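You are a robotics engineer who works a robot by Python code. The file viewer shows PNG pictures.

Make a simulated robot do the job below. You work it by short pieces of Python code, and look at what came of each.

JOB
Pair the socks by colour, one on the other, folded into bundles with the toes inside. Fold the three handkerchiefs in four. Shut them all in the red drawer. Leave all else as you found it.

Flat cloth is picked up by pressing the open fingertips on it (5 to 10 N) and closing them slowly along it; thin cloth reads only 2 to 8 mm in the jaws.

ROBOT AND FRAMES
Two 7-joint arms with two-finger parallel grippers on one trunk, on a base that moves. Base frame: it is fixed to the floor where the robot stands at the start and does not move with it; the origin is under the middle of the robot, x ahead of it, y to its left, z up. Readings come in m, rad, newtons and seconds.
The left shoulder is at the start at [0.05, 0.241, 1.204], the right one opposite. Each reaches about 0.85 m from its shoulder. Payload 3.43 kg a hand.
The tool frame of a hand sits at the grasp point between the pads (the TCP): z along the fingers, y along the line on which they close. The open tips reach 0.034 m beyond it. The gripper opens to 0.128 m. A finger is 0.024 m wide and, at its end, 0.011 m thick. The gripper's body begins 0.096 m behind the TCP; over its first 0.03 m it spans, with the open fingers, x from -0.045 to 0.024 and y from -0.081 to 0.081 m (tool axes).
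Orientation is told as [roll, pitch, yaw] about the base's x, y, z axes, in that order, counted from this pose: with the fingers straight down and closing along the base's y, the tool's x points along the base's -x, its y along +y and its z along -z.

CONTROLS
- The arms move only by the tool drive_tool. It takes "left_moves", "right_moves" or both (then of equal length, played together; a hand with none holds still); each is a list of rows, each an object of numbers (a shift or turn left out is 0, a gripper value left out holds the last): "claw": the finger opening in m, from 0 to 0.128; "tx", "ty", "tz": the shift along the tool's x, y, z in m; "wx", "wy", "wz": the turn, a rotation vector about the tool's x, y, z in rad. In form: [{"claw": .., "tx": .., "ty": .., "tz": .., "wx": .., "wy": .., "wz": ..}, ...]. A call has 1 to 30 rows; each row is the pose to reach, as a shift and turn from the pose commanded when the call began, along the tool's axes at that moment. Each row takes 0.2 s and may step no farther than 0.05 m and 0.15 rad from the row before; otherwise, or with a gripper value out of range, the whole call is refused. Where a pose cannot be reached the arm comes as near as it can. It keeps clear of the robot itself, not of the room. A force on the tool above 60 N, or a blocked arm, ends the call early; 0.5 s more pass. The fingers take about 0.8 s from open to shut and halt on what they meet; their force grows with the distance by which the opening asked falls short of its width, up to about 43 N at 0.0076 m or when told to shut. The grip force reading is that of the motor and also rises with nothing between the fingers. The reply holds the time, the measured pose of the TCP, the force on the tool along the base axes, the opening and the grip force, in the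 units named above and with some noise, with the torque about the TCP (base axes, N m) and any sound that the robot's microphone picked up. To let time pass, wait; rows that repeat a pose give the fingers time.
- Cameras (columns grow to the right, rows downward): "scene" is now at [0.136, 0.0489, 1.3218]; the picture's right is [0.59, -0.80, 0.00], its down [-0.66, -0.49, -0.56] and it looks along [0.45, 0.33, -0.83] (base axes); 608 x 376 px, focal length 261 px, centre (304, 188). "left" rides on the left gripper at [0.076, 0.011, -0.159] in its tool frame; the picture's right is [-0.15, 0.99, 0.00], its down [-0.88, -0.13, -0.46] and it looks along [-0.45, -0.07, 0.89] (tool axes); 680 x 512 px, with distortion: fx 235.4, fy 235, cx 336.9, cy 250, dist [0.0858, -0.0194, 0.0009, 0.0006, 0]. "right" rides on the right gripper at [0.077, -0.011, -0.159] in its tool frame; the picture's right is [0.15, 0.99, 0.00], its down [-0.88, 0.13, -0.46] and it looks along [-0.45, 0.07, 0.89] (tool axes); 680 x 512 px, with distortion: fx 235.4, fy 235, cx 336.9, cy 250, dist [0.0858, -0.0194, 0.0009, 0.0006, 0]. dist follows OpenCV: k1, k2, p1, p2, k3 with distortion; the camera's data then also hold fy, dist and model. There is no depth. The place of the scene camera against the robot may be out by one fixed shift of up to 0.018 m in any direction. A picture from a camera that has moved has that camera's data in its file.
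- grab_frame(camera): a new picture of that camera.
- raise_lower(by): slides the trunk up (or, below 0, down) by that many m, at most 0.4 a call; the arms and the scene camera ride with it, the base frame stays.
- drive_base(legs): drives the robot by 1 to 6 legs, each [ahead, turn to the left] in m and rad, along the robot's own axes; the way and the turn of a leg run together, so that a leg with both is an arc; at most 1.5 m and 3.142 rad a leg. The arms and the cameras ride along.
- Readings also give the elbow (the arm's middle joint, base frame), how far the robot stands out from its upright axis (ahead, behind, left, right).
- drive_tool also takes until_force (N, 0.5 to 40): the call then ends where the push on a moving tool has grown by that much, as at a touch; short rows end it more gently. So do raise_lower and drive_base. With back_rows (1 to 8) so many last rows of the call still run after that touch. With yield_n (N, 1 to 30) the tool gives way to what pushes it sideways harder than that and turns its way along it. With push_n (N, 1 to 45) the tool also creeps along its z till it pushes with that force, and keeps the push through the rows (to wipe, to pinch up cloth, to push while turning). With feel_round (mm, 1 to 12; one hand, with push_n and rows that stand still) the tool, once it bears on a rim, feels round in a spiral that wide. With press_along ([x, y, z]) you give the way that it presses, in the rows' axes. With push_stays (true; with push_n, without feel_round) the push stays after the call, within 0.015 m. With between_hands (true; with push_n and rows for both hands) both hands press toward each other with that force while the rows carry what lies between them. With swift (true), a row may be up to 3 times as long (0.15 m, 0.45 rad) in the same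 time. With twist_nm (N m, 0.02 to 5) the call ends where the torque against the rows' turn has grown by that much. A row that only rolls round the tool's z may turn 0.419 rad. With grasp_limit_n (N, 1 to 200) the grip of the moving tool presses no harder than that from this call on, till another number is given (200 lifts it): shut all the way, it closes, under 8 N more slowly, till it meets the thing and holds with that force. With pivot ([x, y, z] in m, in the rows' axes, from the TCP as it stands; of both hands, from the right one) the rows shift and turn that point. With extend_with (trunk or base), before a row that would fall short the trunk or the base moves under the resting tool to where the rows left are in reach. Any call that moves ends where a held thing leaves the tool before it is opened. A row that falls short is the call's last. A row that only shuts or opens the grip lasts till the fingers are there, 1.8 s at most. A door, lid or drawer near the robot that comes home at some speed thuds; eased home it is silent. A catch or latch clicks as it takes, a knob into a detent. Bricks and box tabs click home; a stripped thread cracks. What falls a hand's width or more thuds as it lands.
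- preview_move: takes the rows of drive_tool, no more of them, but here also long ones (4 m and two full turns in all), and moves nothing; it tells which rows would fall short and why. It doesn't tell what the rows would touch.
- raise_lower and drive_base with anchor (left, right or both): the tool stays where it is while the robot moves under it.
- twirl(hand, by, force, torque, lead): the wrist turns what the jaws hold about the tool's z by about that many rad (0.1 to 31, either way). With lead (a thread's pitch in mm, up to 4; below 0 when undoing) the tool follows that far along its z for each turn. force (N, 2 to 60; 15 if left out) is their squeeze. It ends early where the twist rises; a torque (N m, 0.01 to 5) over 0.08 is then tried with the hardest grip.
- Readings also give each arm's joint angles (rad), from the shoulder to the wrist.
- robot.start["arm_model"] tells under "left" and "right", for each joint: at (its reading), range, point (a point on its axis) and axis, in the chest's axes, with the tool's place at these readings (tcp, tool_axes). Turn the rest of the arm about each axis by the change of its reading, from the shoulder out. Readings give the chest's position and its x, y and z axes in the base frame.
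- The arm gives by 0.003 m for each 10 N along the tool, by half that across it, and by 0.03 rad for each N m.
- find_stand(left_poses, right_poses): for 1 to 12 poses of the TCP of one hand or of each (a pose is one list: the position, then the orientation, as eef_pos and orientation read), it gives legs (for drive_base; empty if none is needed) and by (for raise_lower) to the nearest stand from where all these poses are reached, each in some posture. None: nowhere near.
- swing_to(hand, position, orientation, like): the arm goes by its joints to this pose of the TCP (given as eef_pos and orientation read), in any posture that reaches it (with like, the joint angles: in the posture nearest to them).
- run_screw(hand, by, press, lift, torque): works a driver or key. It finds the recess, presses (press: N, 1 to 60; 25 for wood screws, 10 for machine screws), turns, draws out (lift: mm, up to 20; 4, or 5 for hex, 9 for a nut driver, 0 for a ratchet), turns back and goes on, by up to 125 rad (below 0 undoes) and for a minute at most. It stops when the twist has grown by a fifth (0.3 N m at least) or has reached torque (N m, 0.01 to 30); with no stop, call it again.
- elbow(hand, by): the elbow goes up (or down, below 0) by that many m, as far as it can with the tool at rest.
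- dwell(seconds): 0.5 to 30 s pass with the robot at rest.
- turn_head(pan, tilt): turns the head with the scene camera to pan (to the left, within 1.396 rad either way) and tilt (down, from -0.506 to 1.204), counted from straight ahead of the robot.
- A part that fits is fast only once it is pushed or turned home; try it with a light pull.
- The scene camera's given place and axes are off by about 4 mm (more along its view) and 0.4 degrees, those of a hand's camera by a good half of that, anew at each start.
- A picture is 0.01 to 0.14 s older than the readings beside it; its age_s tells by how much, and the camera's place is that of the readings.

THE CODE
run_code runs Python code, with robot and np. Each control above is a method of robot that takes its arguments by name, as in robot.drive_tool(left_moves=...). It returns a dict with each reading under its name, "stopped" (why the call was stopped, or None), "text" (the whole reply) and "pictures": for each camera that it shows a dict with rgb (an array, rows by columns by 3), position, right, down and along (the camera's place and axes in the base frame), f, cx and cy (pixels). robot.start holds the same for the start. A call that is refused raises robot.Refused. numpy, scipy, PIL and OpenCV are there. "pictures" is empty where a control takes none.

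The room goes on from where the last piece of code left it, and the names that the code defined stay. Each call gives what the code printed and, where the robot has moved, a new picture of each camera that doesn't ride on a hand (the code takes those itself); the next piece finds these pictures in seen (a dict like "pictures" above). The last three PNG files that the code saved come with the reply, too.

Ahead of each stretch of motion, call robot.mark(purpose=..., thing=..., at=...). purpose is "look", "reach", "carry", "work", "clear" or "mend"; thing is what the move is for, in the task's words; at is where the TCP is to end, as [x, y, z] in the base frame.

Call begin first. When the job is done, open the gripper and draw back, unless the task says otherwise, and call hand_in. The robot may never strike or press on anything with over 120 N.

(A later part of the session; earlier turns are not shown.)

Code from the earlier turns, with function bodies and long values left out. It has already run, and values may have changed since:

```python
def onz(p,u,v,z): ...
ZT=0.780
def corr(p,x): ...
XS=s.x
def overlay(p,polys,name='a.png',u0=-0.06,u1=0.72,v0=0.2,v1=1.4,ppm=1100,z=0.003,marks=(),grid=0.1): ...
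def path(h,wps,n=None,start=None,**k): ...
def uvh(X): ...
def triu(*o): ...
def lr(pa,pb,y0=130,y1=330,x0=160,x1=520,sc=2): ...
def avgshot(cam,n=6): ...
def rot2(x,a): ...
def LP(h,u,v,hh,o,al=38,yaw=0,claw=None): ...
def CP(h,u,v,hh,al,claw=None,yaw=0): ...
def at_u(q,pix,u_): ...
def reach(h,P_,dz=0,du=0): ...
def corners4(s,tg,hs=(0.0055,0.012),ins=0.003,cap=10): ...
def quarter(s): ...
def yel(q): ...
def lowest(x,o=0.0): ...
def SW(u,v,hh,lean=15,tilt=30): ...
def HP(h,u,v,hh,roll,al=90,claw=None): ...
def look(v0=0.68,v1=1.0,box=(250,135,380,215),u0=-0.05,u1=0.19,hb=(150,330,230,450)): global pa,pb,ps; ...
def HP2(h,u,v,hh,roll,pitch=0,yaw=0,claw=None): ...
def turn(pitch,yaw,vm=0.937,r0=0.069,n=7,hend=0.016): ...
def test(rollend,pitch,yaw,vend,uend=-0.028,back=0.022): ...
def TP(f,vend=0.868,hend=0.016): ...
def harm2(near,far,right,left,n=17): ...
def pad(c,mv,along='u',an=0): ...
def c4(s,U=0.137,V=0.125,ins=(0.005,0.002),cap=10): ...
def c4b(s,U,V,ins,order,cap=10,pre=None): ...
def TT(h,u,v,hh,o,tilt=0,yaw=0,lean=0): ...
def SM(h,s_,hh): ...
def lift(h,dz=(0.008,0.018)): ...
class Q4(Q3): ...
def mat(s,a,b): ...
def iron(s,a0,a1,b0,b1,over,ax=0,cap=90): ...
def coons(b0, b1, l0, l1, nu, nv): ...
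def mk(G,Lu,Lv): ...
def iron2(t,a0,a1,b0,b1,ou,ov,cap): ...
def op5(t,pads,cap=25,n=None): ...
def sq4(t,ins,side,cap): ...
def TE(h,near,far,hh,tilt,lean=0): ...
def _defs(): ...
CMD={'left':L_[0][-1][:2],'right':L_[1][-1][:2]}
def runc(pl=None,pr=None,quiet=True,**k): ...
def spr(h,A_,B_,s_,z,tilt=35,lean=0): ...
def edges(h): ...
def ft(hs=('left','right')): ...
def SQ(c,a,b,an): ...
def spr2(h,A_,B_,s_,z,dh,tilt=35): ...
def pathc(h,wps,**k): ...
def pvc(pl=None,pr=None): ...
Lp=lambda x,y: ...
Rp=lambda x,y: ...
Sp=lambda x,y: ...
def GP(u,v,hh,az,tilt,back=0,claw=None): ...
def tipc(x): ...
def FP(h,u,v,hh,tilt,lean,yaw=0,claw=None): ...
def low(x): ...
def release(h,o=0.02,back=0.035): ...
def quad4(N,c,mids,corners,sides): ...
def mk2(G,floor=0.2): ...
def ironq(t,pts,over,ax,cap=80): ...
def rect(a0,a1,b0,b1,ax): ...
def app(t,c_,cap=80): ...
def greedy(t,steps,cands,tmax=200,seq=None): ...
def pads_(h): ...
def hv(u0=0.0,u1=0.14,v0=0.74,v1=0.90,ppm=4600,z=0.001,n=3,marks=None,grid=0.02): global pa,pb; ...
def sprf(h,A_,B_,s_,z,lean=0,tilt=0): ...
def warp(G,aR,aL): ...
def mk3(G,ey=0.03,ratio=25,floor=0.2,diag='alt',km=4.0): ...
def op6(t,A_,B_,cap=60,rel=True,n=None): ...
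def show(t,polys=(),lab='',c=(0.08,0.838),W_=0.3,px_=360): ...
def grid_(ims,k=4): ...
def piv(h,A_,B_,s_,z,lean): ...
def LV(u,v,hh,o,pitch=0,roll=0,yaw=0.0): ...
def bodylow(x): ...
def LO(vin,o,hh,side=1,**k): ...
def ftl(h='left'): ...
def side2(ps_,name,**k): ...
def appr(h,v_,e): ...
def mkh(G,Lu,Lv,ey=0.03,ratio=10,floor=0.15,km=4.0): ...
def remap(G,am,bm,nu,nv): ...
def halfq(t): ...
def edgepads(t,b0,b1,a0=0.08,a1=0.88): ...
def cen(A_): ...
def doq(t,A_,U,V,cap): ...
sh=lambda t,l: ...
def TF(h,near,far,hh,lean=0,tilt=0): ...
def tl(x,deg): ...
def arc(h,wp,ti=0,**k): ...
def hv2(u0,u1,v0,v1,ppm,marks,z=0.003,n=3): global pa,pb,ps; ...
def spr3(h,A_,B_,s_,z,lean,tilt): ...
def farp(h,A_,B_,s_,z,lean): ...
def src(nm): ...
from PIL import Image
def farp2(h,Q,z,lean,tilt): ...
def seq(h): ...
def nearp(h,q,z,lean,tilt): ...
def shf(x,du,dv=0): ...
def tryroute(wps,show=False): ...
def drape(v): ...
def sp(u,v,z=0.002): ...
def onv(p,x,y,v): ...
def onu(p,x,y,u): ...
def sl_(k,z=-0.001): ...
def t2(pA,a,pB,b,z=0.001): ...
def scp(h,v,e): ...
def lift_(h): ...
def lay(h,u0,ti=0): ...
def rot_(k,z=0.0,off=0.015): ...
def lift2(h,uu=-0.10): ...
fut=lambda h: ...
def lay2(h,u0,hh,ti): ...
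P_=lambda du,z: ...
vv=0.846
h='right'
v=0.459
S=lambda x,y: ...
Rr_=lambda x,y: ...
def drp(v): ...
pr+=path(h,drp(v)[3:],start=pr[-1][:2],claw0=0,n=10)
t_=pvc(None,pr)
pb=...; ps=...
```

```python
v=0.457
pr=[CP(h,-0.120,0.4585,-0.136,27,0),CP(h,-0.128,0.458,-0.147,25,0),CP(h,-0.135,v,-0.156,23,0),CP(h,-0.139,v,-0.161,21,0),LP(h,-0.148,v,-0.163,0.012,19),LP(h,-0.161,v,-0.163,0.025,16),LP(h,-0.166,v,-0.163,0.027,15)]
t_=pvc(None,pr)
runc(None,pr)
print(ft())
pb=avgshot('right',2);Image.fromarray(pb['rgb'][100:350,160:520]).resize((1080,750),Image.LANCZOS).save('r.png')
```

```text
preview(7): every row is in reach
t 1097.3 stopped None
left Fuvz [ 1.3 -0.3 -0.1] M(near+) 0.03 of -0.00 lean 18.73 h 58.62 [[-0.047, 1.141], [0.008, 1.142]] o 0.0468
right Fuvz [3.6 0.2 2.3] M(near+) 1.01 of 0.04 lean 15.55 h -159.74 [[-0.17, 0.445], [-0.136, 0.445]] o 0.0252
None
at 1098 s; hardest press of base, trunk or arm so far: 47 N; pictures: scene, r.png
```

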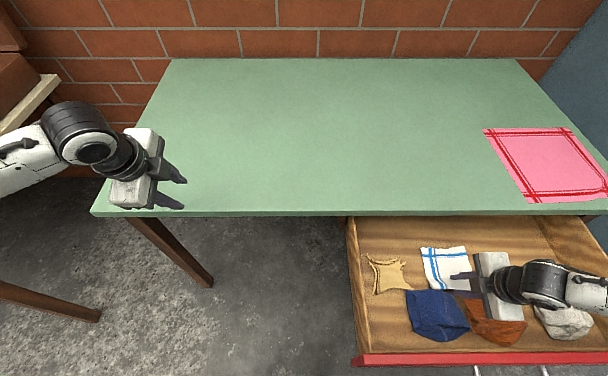

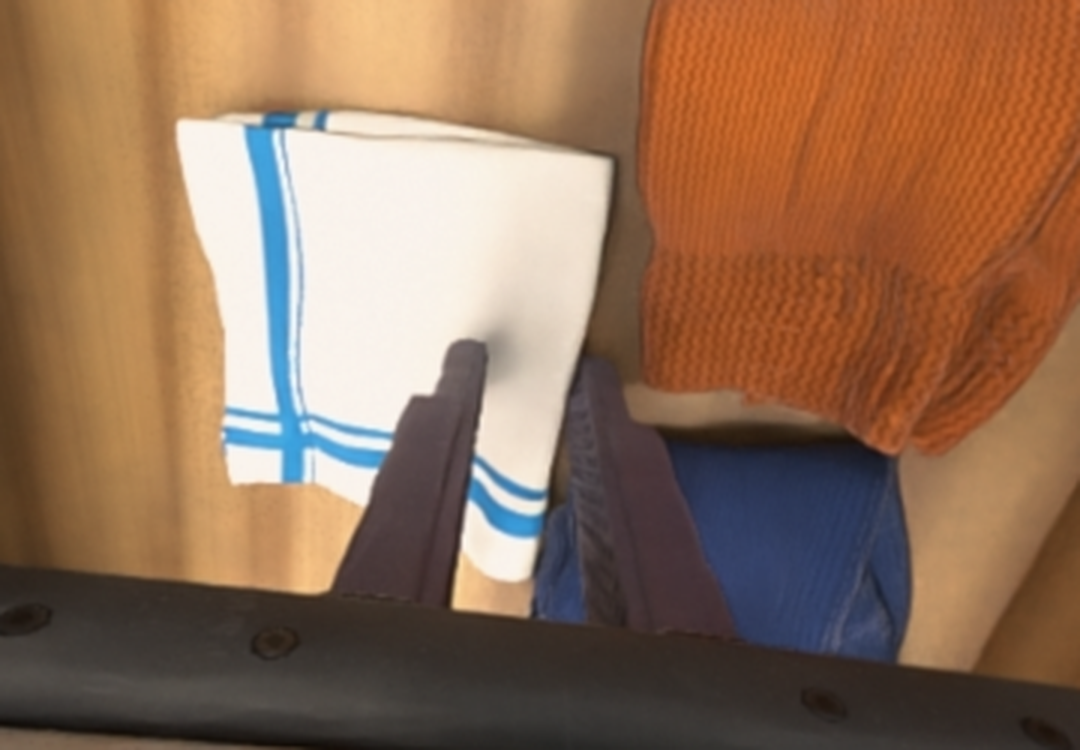

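```python
ps=corr(avgshot('scene',6),XS)
overlay(ps,[],'p.png',-0.05,0.31,0.0,0.36,2200,0.001,grid=0.02)
h='right'
def pk(c,yaw,tilt,z,o=0.128):
    d=rot2((o/2+0.0055,0),np.radians(yaw)) if True else 0
    return TF(h,np.array(c)-d,np.array(c)+d,z,0,tilt)
out=[LP(h,-0.172,v,-0.12,0.03,14),LP(h,-0.12,0.44,-0.02,0.05,10)]
for u0_,t0_ in((0.10,-30),(0.11,-30),(0.11,-38),(0.10,-22)):
    print(u0_,t0_,end=' ')
    pvc(None,out+[pk((0.03,0.36),0,t0_/2,0.045),pk((u0_,0.29),0,t0_,0.03),pk((u0_,0.29),0,t0_,0),pk((u0_,0.45),0,t0_/2,0),pk((u0_,0.6),0,0,0),pk((u0_-0.02,0.78),0,12,0),pk((u0_-0.048,0.955),0,25,0)])
```

```text
0.1 -30 preview(9): every row is in reach
0.11 -30 preview(9): right hand would fall short: row 5 (row 5: the arm is stretched; short by 0.008 m and 0.0 rad; another posture of the arm reaches the last pose; with extend_with the robot looks for a place from which the rows are in reach)
0.11 -38 preview(9): every row is in reach
0.1 -22 preview(9): every row is in reach
at 1099 s; hardest press of base, trunk or arm so far: 47 N; pictures: scene, p.png
```

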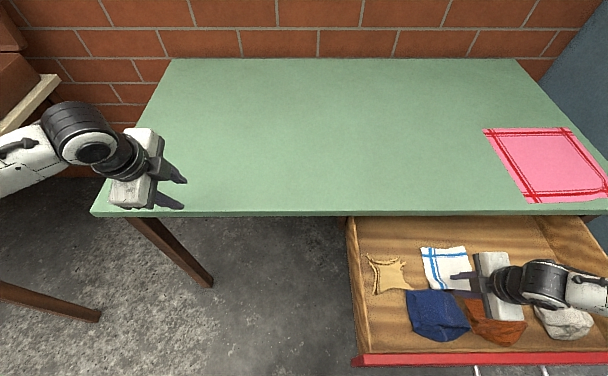

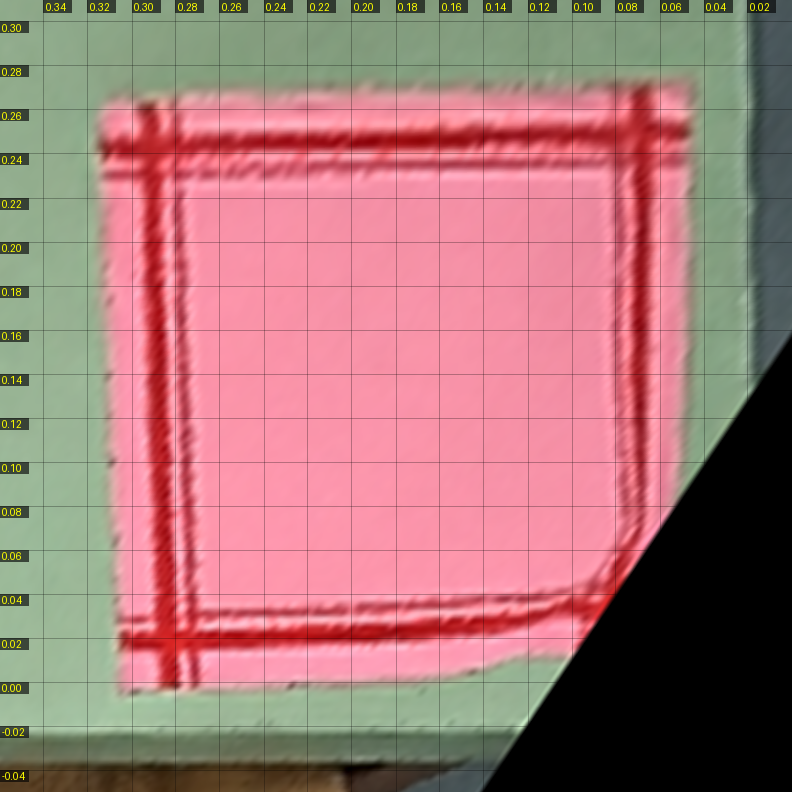

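```python
h='right'
pr=path(h,out+[pk((0.03,0.36),0,-12,0.05,0.10),pk((0.10,0.292),1.9,-24,0.04)],start=CMD[h],claw0=0.027)
t_=pvc(None,pr)
if 'every row' in t_:
    robot.mark(purpose='reach',thing='pink handkerchief',at=[float(x) for x in pk((0.10,0.292),1.9,-24,0.0)[0]])
    runc(None,pr)
    pb=avgshot('right',3);Image.fromarray(pb['rgb']).resize((1020,768),Image.LANCZOS).save('r.png')
    p0=robot.start['pictures']['scene'];Image.fromarray(p0['rgb']).resize((1216,752),Image.LANCZOS).save('s0.png')
    ps=corr(avgshot('scene',4),XS)
    overlay(ps,[],'dr.png',-0.33,0.03,0.1,0.76,1800,-0.165,grid=0.02)
```

```text
preview(12): every row is in reach
t 1101.8 stopped None
at 1102 s; hardest press of base, trunk or arm so far: 47 N; pictures: scene, r.png, s0.png, dr.png
```

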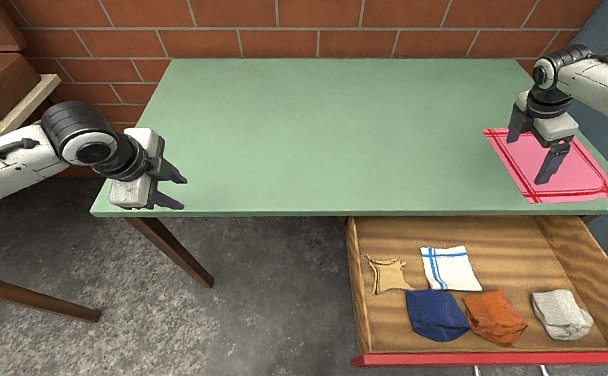

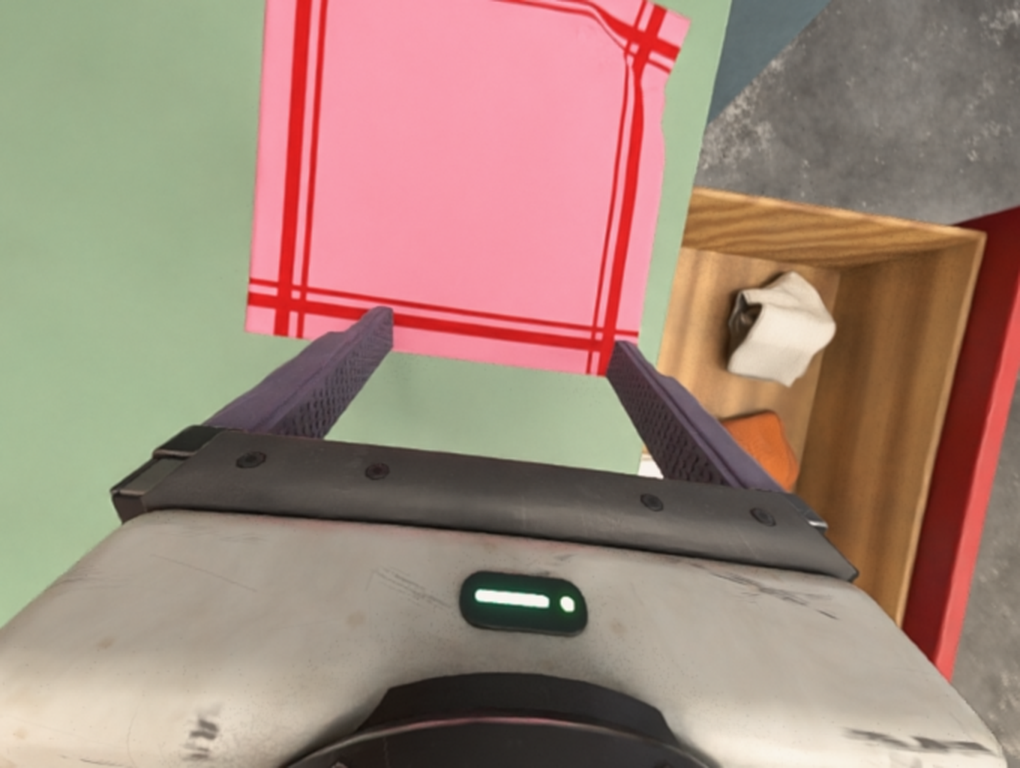

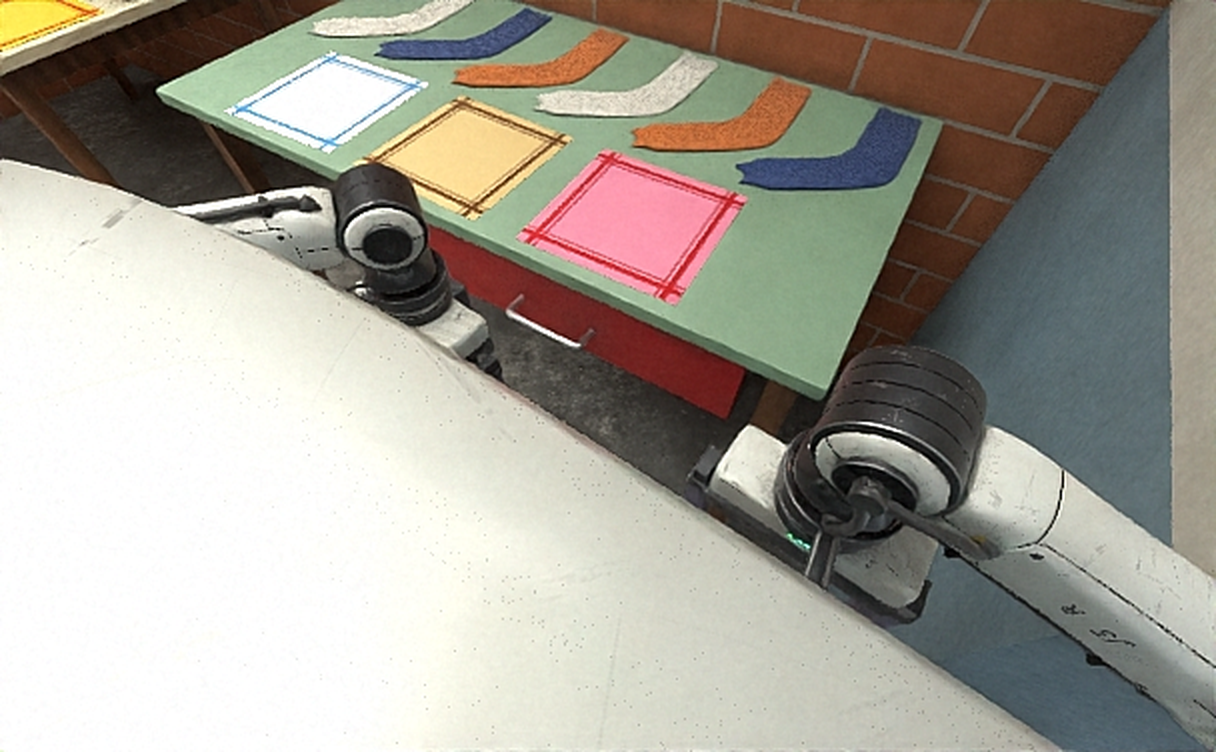

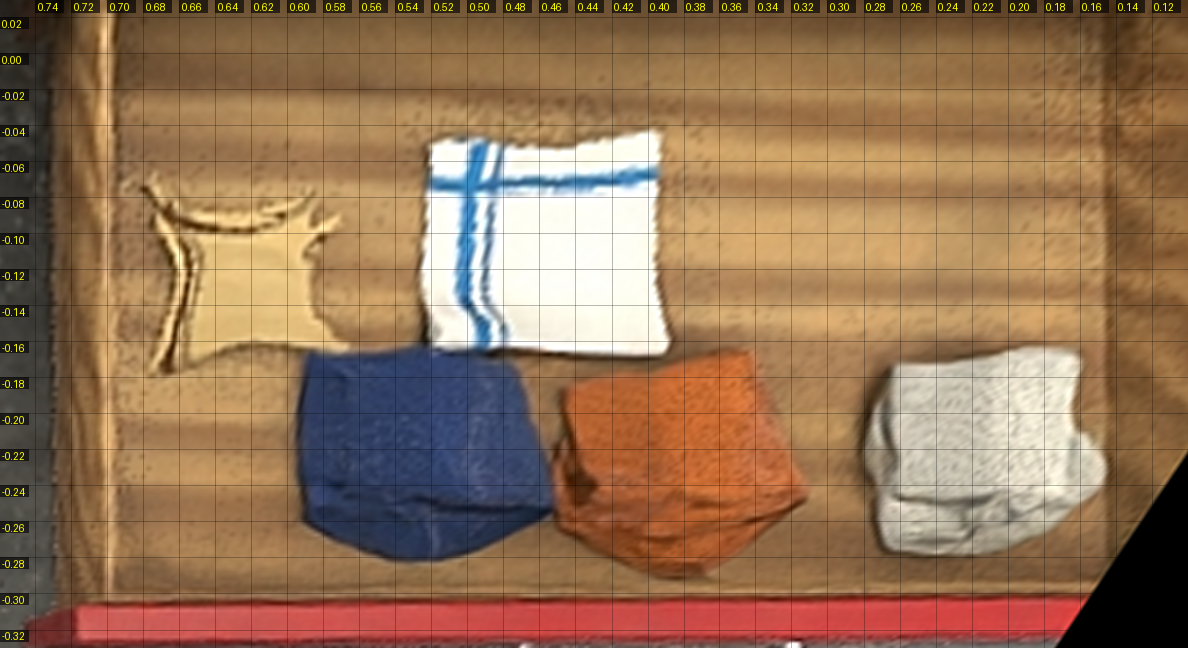

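```python
overlay(pb,[],'p.png',-0.04,0.30,0.02,0.36,2600,0.001,grid=0.02)
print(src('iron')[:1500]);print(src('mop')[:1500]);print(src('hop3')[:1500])
```

```text
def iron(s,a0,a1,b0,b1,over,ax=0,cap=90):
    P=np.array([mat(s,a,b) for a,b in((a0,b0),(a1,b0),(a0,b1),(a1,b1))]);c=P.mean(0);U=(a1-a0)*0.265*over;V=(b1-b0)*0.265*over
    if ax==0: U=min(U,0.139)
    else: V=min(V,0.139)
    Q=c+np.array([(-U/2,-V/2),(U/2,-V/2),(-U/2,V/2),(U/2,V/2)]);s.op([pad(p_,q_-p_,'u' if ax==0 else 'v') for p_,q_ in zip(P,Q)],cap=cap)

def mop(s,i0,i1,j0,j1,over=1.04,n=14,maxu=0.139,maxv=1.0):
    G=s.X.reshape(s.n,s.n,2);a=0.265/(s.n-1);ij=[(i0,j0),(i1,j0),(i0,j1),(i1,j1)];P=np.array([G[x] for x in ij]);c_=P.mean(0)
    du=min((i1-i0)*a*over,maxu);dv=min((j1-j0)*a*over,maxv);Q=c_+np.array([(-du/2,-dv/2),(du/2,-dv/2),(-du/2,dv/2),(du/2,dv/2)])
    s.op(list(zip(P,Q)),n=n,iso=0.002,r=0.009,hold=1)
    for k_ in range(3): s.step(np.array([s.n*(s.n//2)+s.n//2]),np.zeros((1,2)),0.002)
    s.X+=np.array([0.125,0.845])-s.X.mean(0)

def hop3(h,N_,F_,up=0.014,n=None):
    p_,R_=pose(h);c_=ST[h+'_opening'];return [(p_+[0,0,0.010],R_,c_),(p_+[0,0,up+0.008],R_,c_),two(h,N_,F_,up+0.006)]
at 1102 s; hardest press of base, trunk or arm so far: 47 N; pictures: p.png
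```

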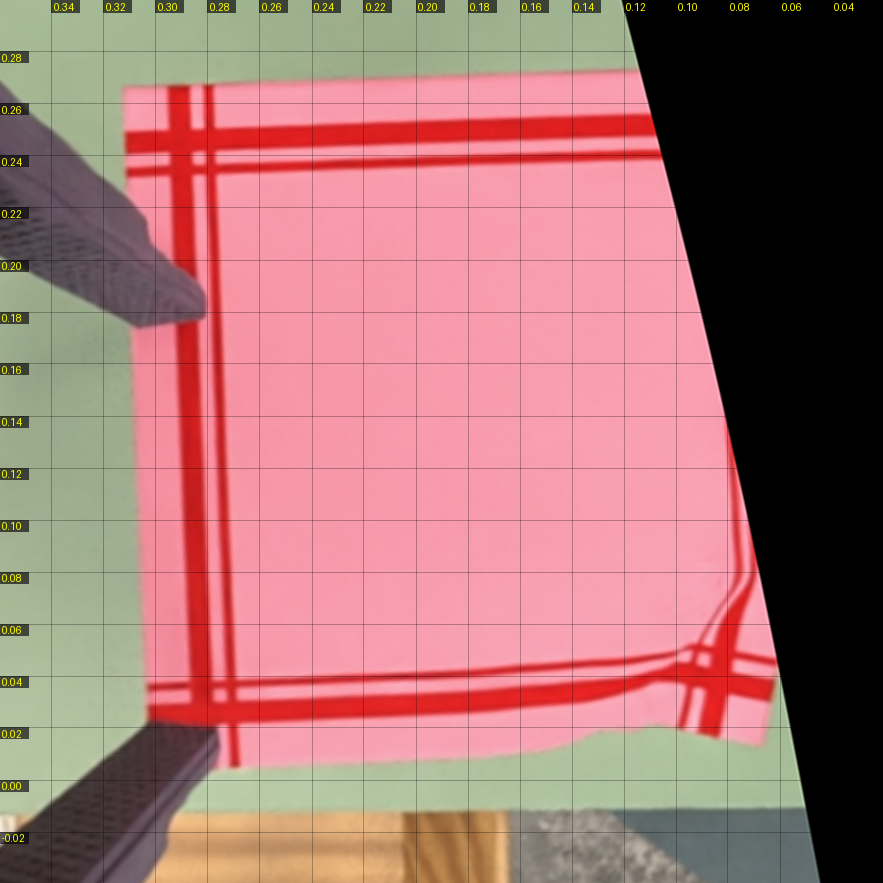

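```python
h='right'
def pks(k,z=-0.0005):
    v_=0.281+(0.937-0.281)*k;s=np.clip((k-0.3)/0.7,0,1);u_=0.111+(0.067-0.111)*(0.15*k+0.85*s)
    t=np.interp(v_,[0.281,0.44,0.79,0.937],[-34,0,0,24])
    return pk((u_,v_),2-3*k,t,z,0.069)
dn=path(h,[pks(0,0.018),pks(0,0.004)],start=CMD[h],claw0=0.128,n=6)+[pks(0)]*2
t_=pvc(None,dn+[pks(k) for k in np.linspace(0,1,21)[1:]])
if 'every row' in t_:
    runc(None,dn);print(ft())
    pb=avgshot('right',3);Image.fromarray(pb['rgb'][60:350,130:550]).resize((1260,870),Image.LANCZOS).save('r.png')
```

```text
preview(28): every row is in reach
t 1104.1 stopped None
left Fuvz [ 1.3 -0.  -0.5] M(near+) 0.08 of -0.01 lean 18.73 h 58.62 [[-0.048, 1.142], [0.007, 1.142]] o 0.0468
right Fuvz [ 2.3 -0.1  4.6] M(near+) 0.39 of 0.18 lean 0.10 h 14.11 [[0.072, 0.271], [0.151, 0.274]] o 0.0688
None
at 1104 s; hardest press of base, trunk or arm so far: 47 N; pictures: scene, r.png
```

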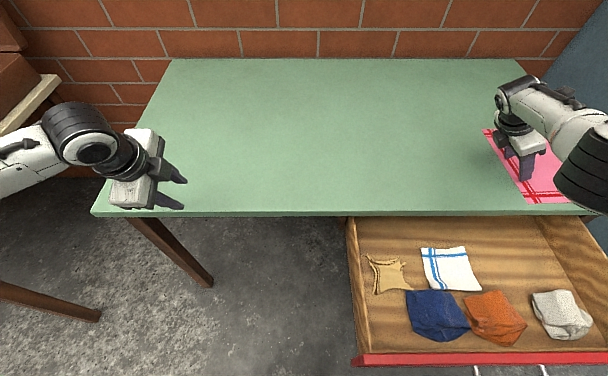

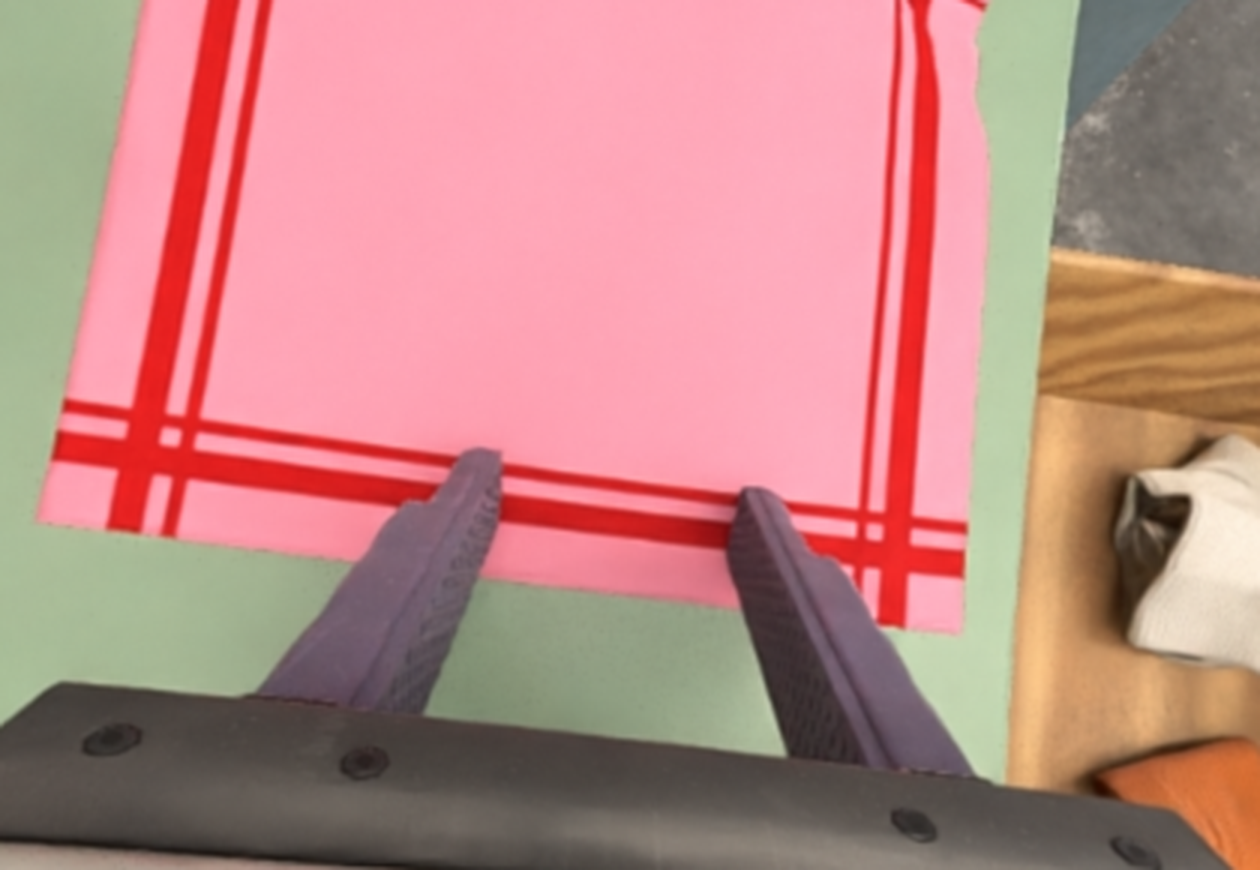

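```python
pr=[pks(k) for k in(0.005,0.02,0.045,0.075,0.105,0.135,0.165,0.195,0.225,0.255,0.285,0.31,0.325,0.33)]
robot.mark(purpose='carry',thing='pink handkerchief',at=[float(x) for x in pks(1)[0]])
runc(None,pr);print(ft())
ps=corr(avgshot('scene',4),XS);pb=avgshot('right',2)
side2([pb,ps],'w.png',u0=-0.06,u1=0.29,v0=0.22,v1=0.57,ppm=2000,z=0.001,grid=0.02)
```

```text
t 1107.2 stopped None
left Fuvz [ 1.7 -0.3 -0.8] M(near+) 0.10 of -0.02 lean 18.73 h 58.72 [[-0.047, 1.141], [0.007, 1.142]] o 0.0468
right Fuvz [ 2.9 -1.8  2.9] M(near+) 0.64 of 0.12 lean 0.00 h 0.25 [[0.068, 0.485], [0.148, 0.487]] o 0.0688
None
at 1107 s; hardest press of base, trunk or arm so far: 47 N; pictures: scene, w.png
```

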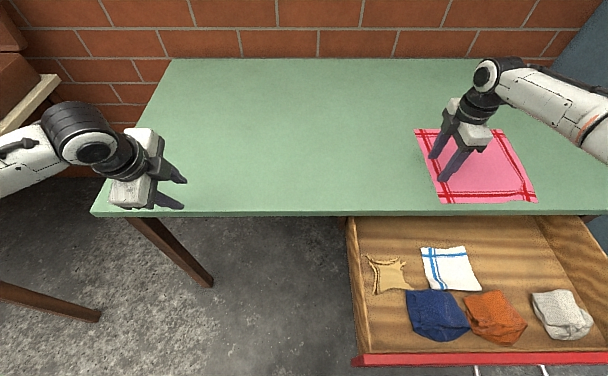

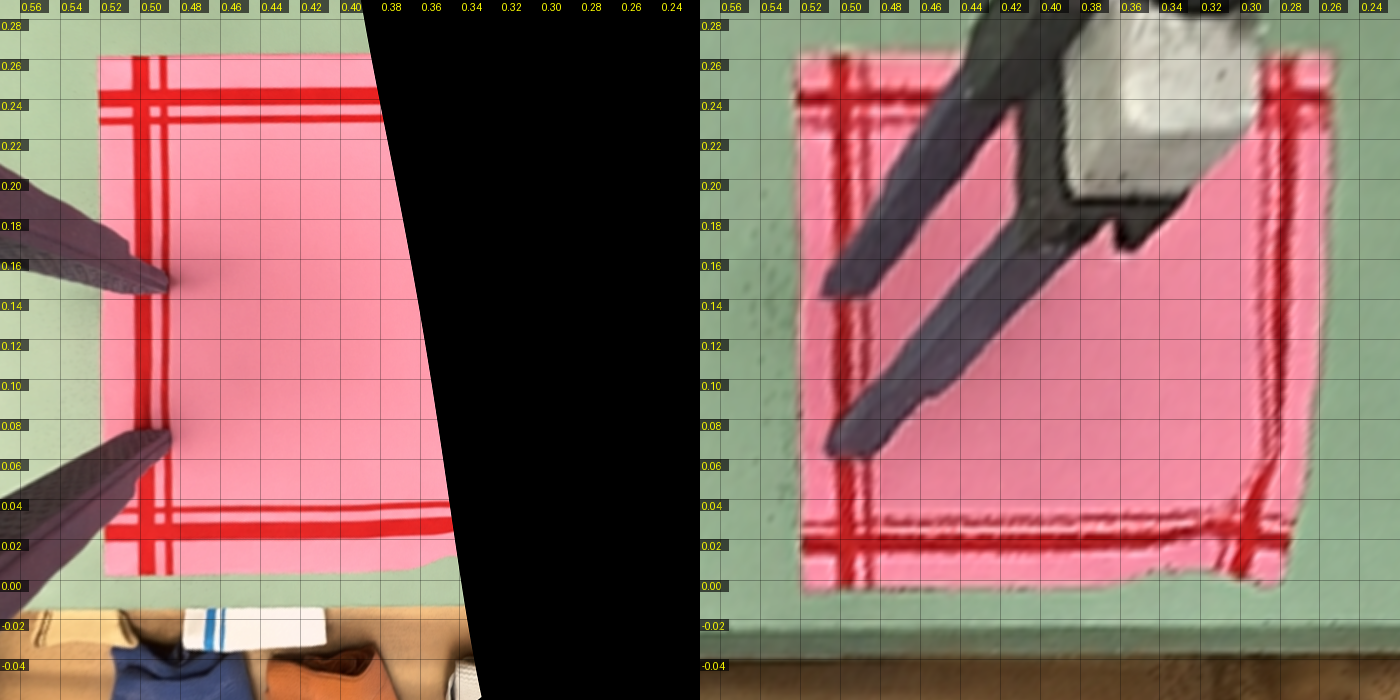

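```python
def pks2(k,z=-0.0005):
    v_=0.281+(0.937-0.281)*k;s=np.clip((k-0.3)/0.7,0,1);u_=0.111+(0.067-0.111)*(0.15*k+0.85*s);q=(k-0.33)/0.67
    t=np.interp(v_,[0.281,0.44,0.79,0.937],[-34,0,0,24])
    return pk((u_-0.002*q,v_),1.01-1.3*q,t,z,0.069)
ks=[0.335,0.35,0.375]+list(np.linspace(0.41,0.94,16))+[0.97,0.99,1]
pr=[pks2(k) for k in ks]
t_=pvc(None,pr)
if 'every row' in t_:
    runc(None,pr);print(ft())
    ps=corr(avgshot('scene',4),XS);pb=avgshot('right',2)
    side2([pb,ps],'w.png',u0=-0.09,u1=0.26,v0=0.66,v1=1.01,ppm=2000,z=0.001,grid=0.02)
```

```text
preview(22): every row is in reach
t 1112.1 stopped None
left Fuvz [ 1.7 -0.4 -0.8] M(near+) 0.08 of -0.02 lean 18.73 h 58.62 [[-0.048, 1.141], [0.007, 1.142]] o 0.0468
right Fuvz [ 1.2 -2.1  5.5] M(near+) 0.10 of 0.22 lean -0.11 h 0.06 [[0.025, 0.925], [0.105, 0.925]] o 0.0688
None
at 1112 s; hardest press of base, trunk or arm so far: 47 N; pictures: scene, w.png
```

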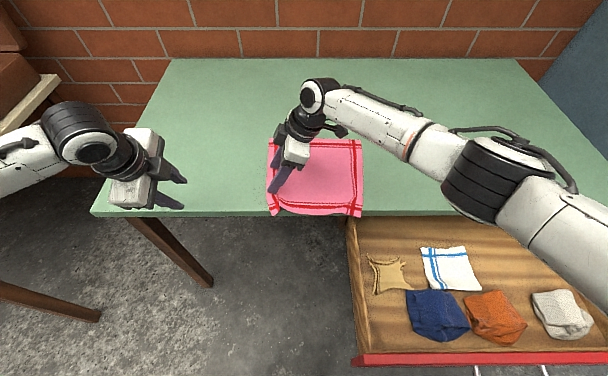

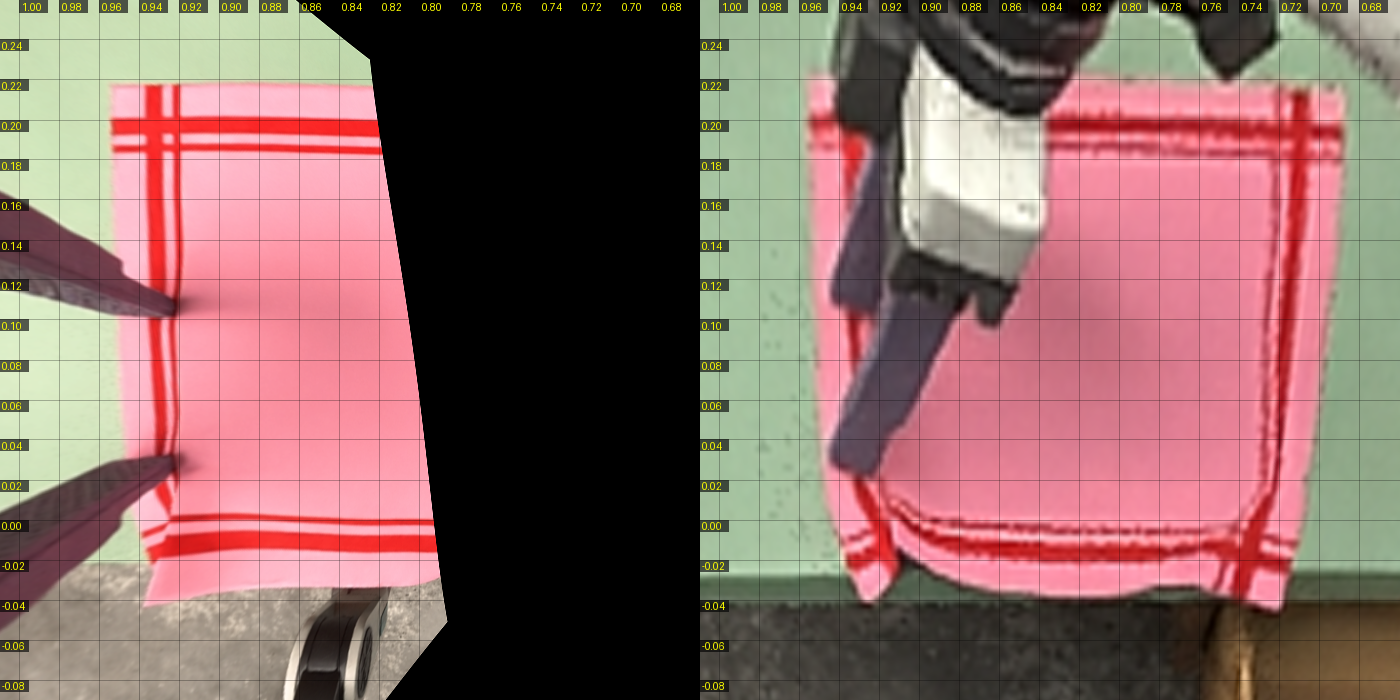

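```python
pa=avgshot('left',3);pb=avgshot('right',3);ps=corr(avgshot('scene',8),XS)
Image.fromarray(pb['rgb'][130:330,300:560]).resize((1040,800),Image.LANCZOS).save('r.png')
Image.fromarray(ps['rgb'][130:230,250:380]).resize((1040,800),Image.LANCZOS).save('s.png')
Image.fromarray(pa['rgb']).save('l.png')
```

```text
at 1112 s; hardest press of base, trunk or arm so far: 47 N; pictures: r.png, s.png, l.png
```

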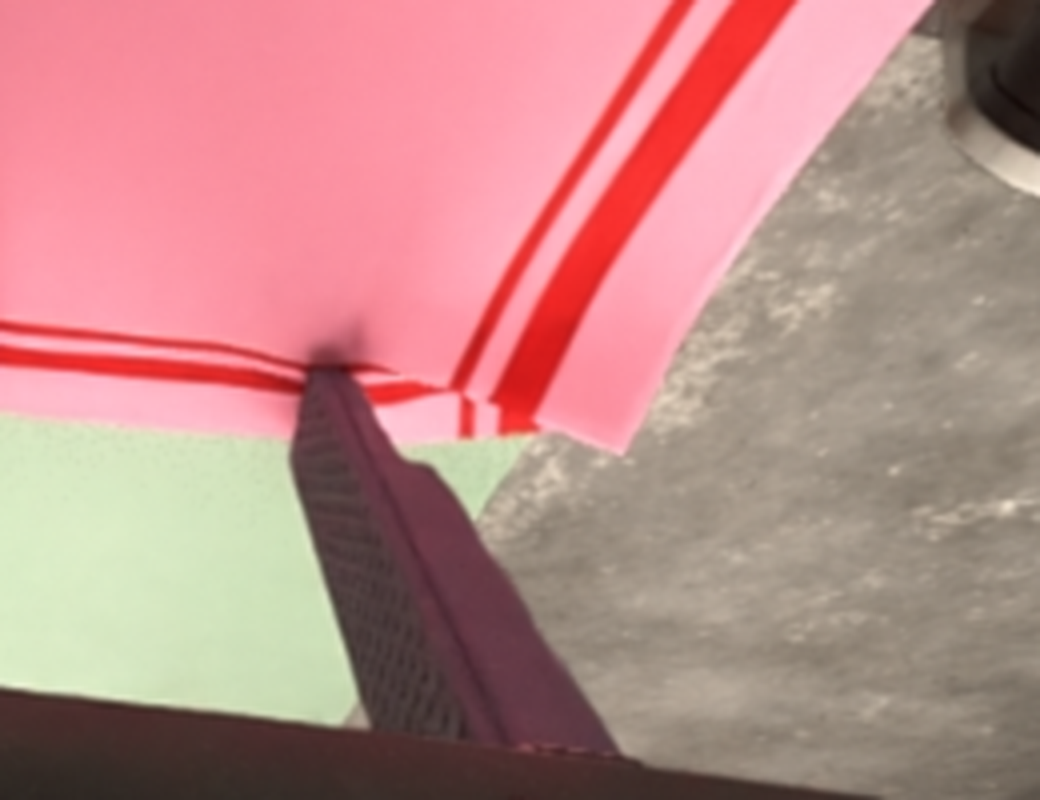

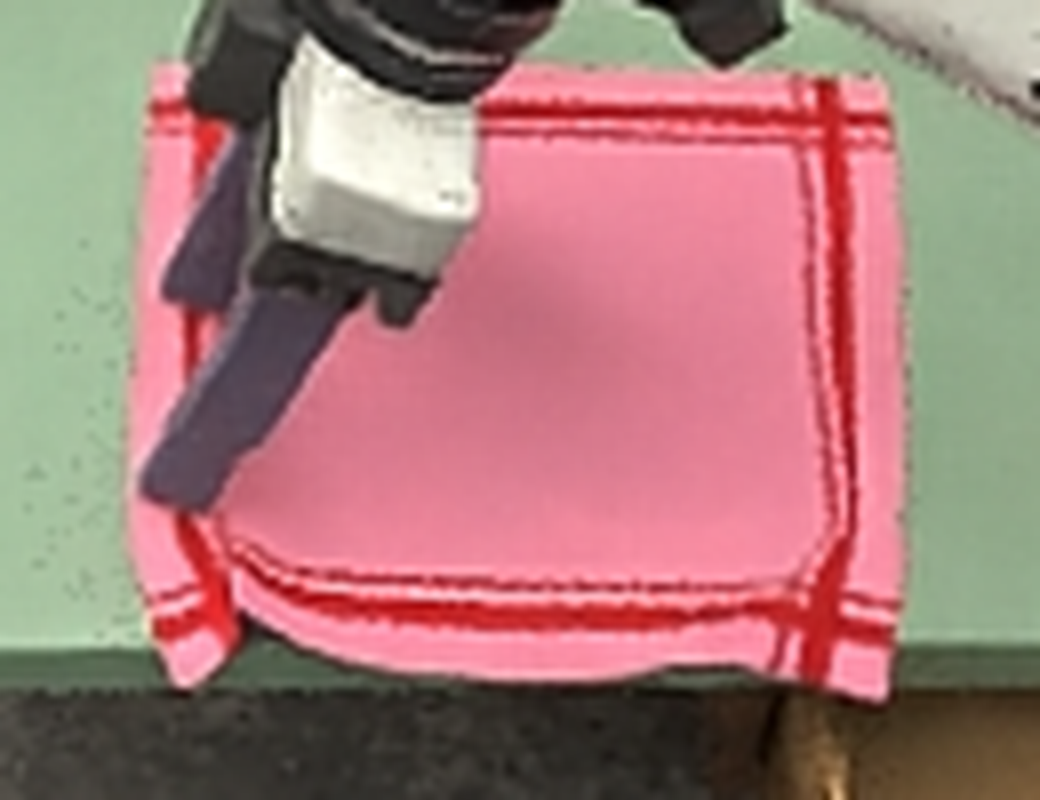

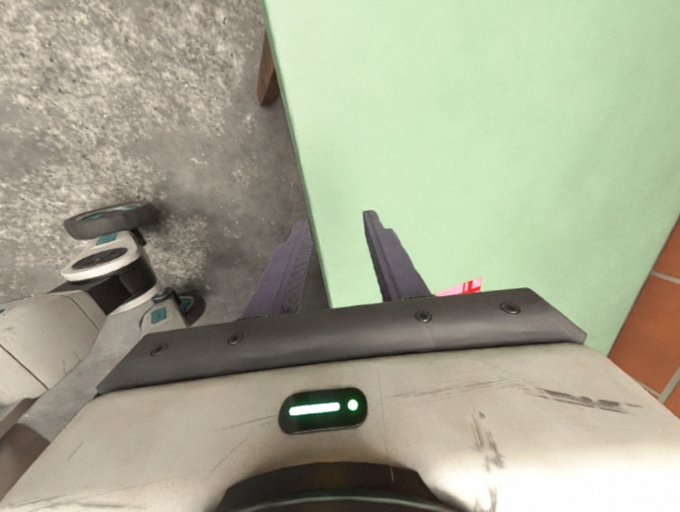

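```python
def one(h,u,v,yaw,z,o=0.047,tilt=0):
    far=np.array([u,v]);near=far-np.array(rot2((o+0.011,0),np.radians(yaw)));return TF(h,near,far,z,0,tilt)
r0=[pks2(1,0.005),pks2(1,0.02)]
r1=path('right',[pk((0.055,0.89),0,16,0.04,0.06),one('right',-0.010,0.80,0,0.03)],start=r0[-1][:2],claw0=0.069,n=8)
pr=r0+r1
l1=path('left',[one('left',-0.014,0.945,15,0.04,tilt=2)],start=CMD['left'],claw0=0.047,n=7)
pl=[(*CMD['left'],0.047)]*(len(pr)-len(l1))+l1
print([round(uvh(a[0])[1]-uvh(b[0])[1],3) for a,b in zip(pl,pr)])
t_=pvc(pl,pr)
if 'every row' in t_:
    robot.mark(purpose='mend',thing='pink handkerchief',at=[float(x) for x in one('left',-0.014,0.936,15,0.0)[0]])
    runc(pl,pr);print(ft())
    hv2(-0.07,0.09,0.68,0.99,1700,[],z=0.001,n=2)
    lr(pa,pb,130,330,200,480,2.6)
```

```text
[np.float64(0.208), np.float64(0.208), np.float64(0.214), np.float64(0.221), np.float64(0.215), np.float64(0.197), np.float64(0.179), np.float64(0.159), np.float64(0.144), np.float64(0.139)]
preview(10): every row is in reach
t 1114.5 stopped None
left Fuvz [0.5 0.9 1.1] M(near+) -0.02 of 0.03 lean 0.12 h 39.78 [[-0.073, 0.942], [-0.017, 0.956]] o 0.0468
right Fuvz [1.8 0.7 1.9] M(near+) 0.43 of 0.05 lean 0.18 h 29.50 [[-0.068, 0.787], [-0.01, 0.787]] o 0.0468
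None
at 1114 s; hardest press of base, trunk or arm so far: 47 N; pictures: scene, ab.png, lr.png
```

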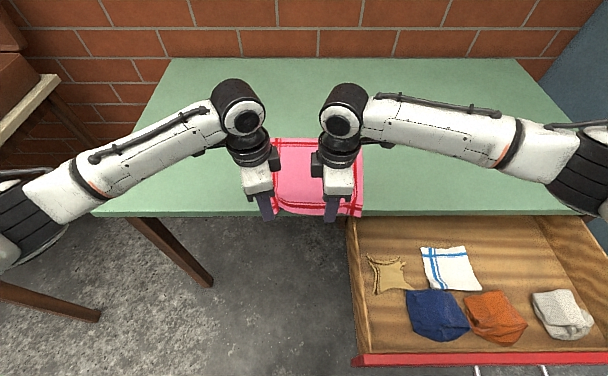

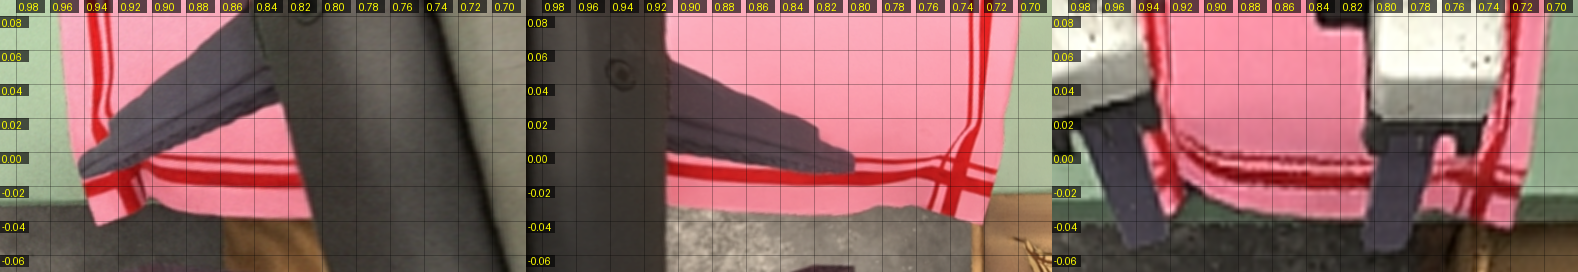

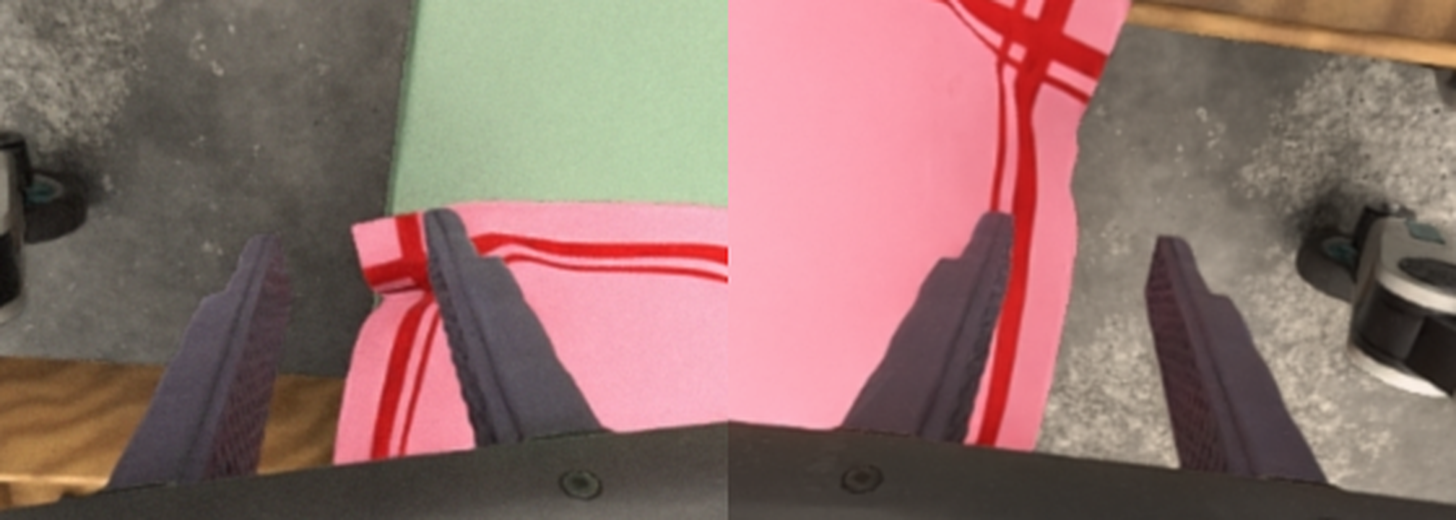

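```python
La=lambda k,z:one('left',-0.0135-0.005*k,0.934+0.017*k,15*(1-k),z)
Ra=lambda k,z:one('right',-0.008-0.008*k,0.729-0.007*k,-8*(1-0.5*k),z)
pl=path('left',[La(0,0.02),La(0,0.004)],start=CMD['left'],claw0=0.047,n=7);pr=path('right',[Ra(0,0.016),Ra(0,0.004)],start=CMD['right'],claw0=0.047,n=7)
ks=(0,0,0.12,0.35,0.6,0.85,1,1)
pl+=[La(k,-0.0008) for k in ks];pr+=[Ra(k,-0.0012) for k in ks]
t_=pvc(pl,pr)
if 'every row' in t_:
    runc(pl,pr);print(ft())
    hv2(-0.07,0.09,0.68,0.99,1700,[],z=0.001,n=2)
    lr(pa,pb,130,330,200,480,2.6)
```

```text
preview(15): every row is in reach
t 1117.5 stopped None
left Fuvz [ 0.1 -1.3  3.7] M(near+) -0.42 of 0.11 lean 0.57 h 0.55 [[-0.075, 0.962], [-0.017, 0.962]] o 0.0468
right Fuvz [2.9 2.9 5.6] M(near+) 0.43 of 0.16 lean 0.52 h -0.08 [[-0.073, 0.715], [-0.016, 0.711]] o 0.0468
None
at 1118 s; hardest press of base, trunk or arm so far: 47 N; pictures: scene, ab.png, lr.png
```

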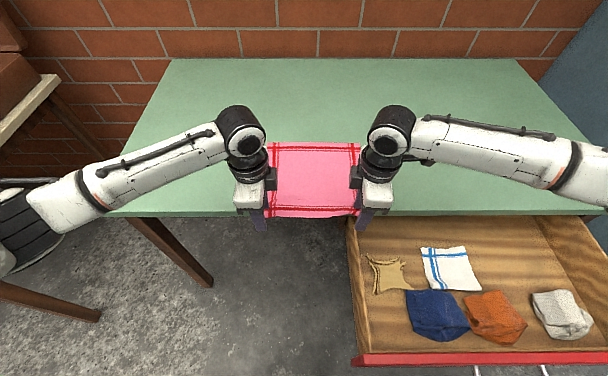

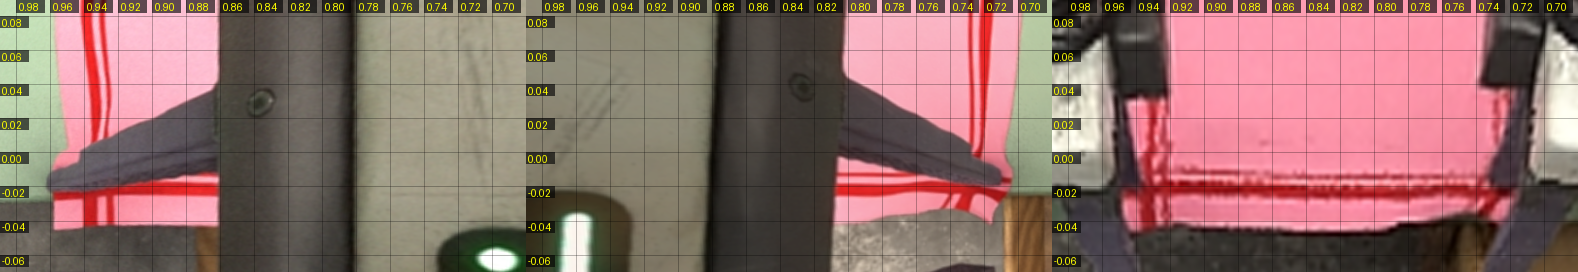

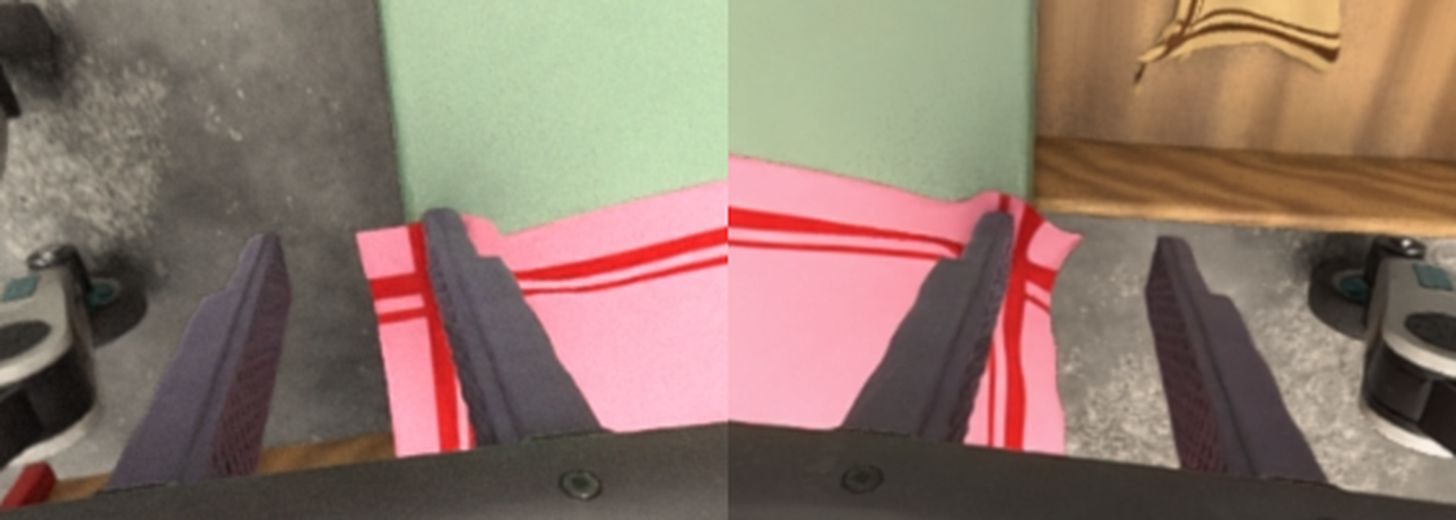

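```python
VS={'left':0.938,'right':0.738};EDG={'left':-0.028,'right':-0.0245}
l0=[La(1,0.005),La(1,0.016)];r0=[Ra(1,0.005),Ra(1,0.016)]
def app_(h,x0): return path(h,[LP(h,-0.078,VS[h],0.018,0.047,22),LP(h,EDG[h]-0.048,VS[h],0.002,0.047,45)],start=x0[:2],claw0=0.047,n=8)
pl=l0+app_('left',l0[-1]);pr=r0+app_('right',r0[-1])
t_=pvc(pl,pr)
if 'every row' in t_:
    robot.mark(purpose='reach',thing='pink handkerchief',at=[float(x) for x in scp('left',VS['left'],EDG['left'])[-1][0]])
    runc(pl,pr);print(ft())
    hv2(-0.08,0.25,0.67,1.0,1550,[],z=0.001,n=2)
    lr(pa,pb,150,300,240,440,3.6)
```

```text
preview(10): every row is in reach
t 1120.1 stopped None
left Fuvz [ 0.  -0.8  0.7] M(near+) -0.14 of 0.01 lean 57.13 h 19.22 [[-0.08, 0.95], [-0.039, 0.95]] o 0.0468
right Fuvz [1.5 0.1 3.9] M(near+) 0.67 of 0.08 lean 57.24 h 18.72 [[-0.076, 0.726], [-0.035, 0.726]] o 0.0468
None
at 1120 s; hardest press of base, trunk or arm so far: 47 N; pictures: scene, ab.png, lr.png
```

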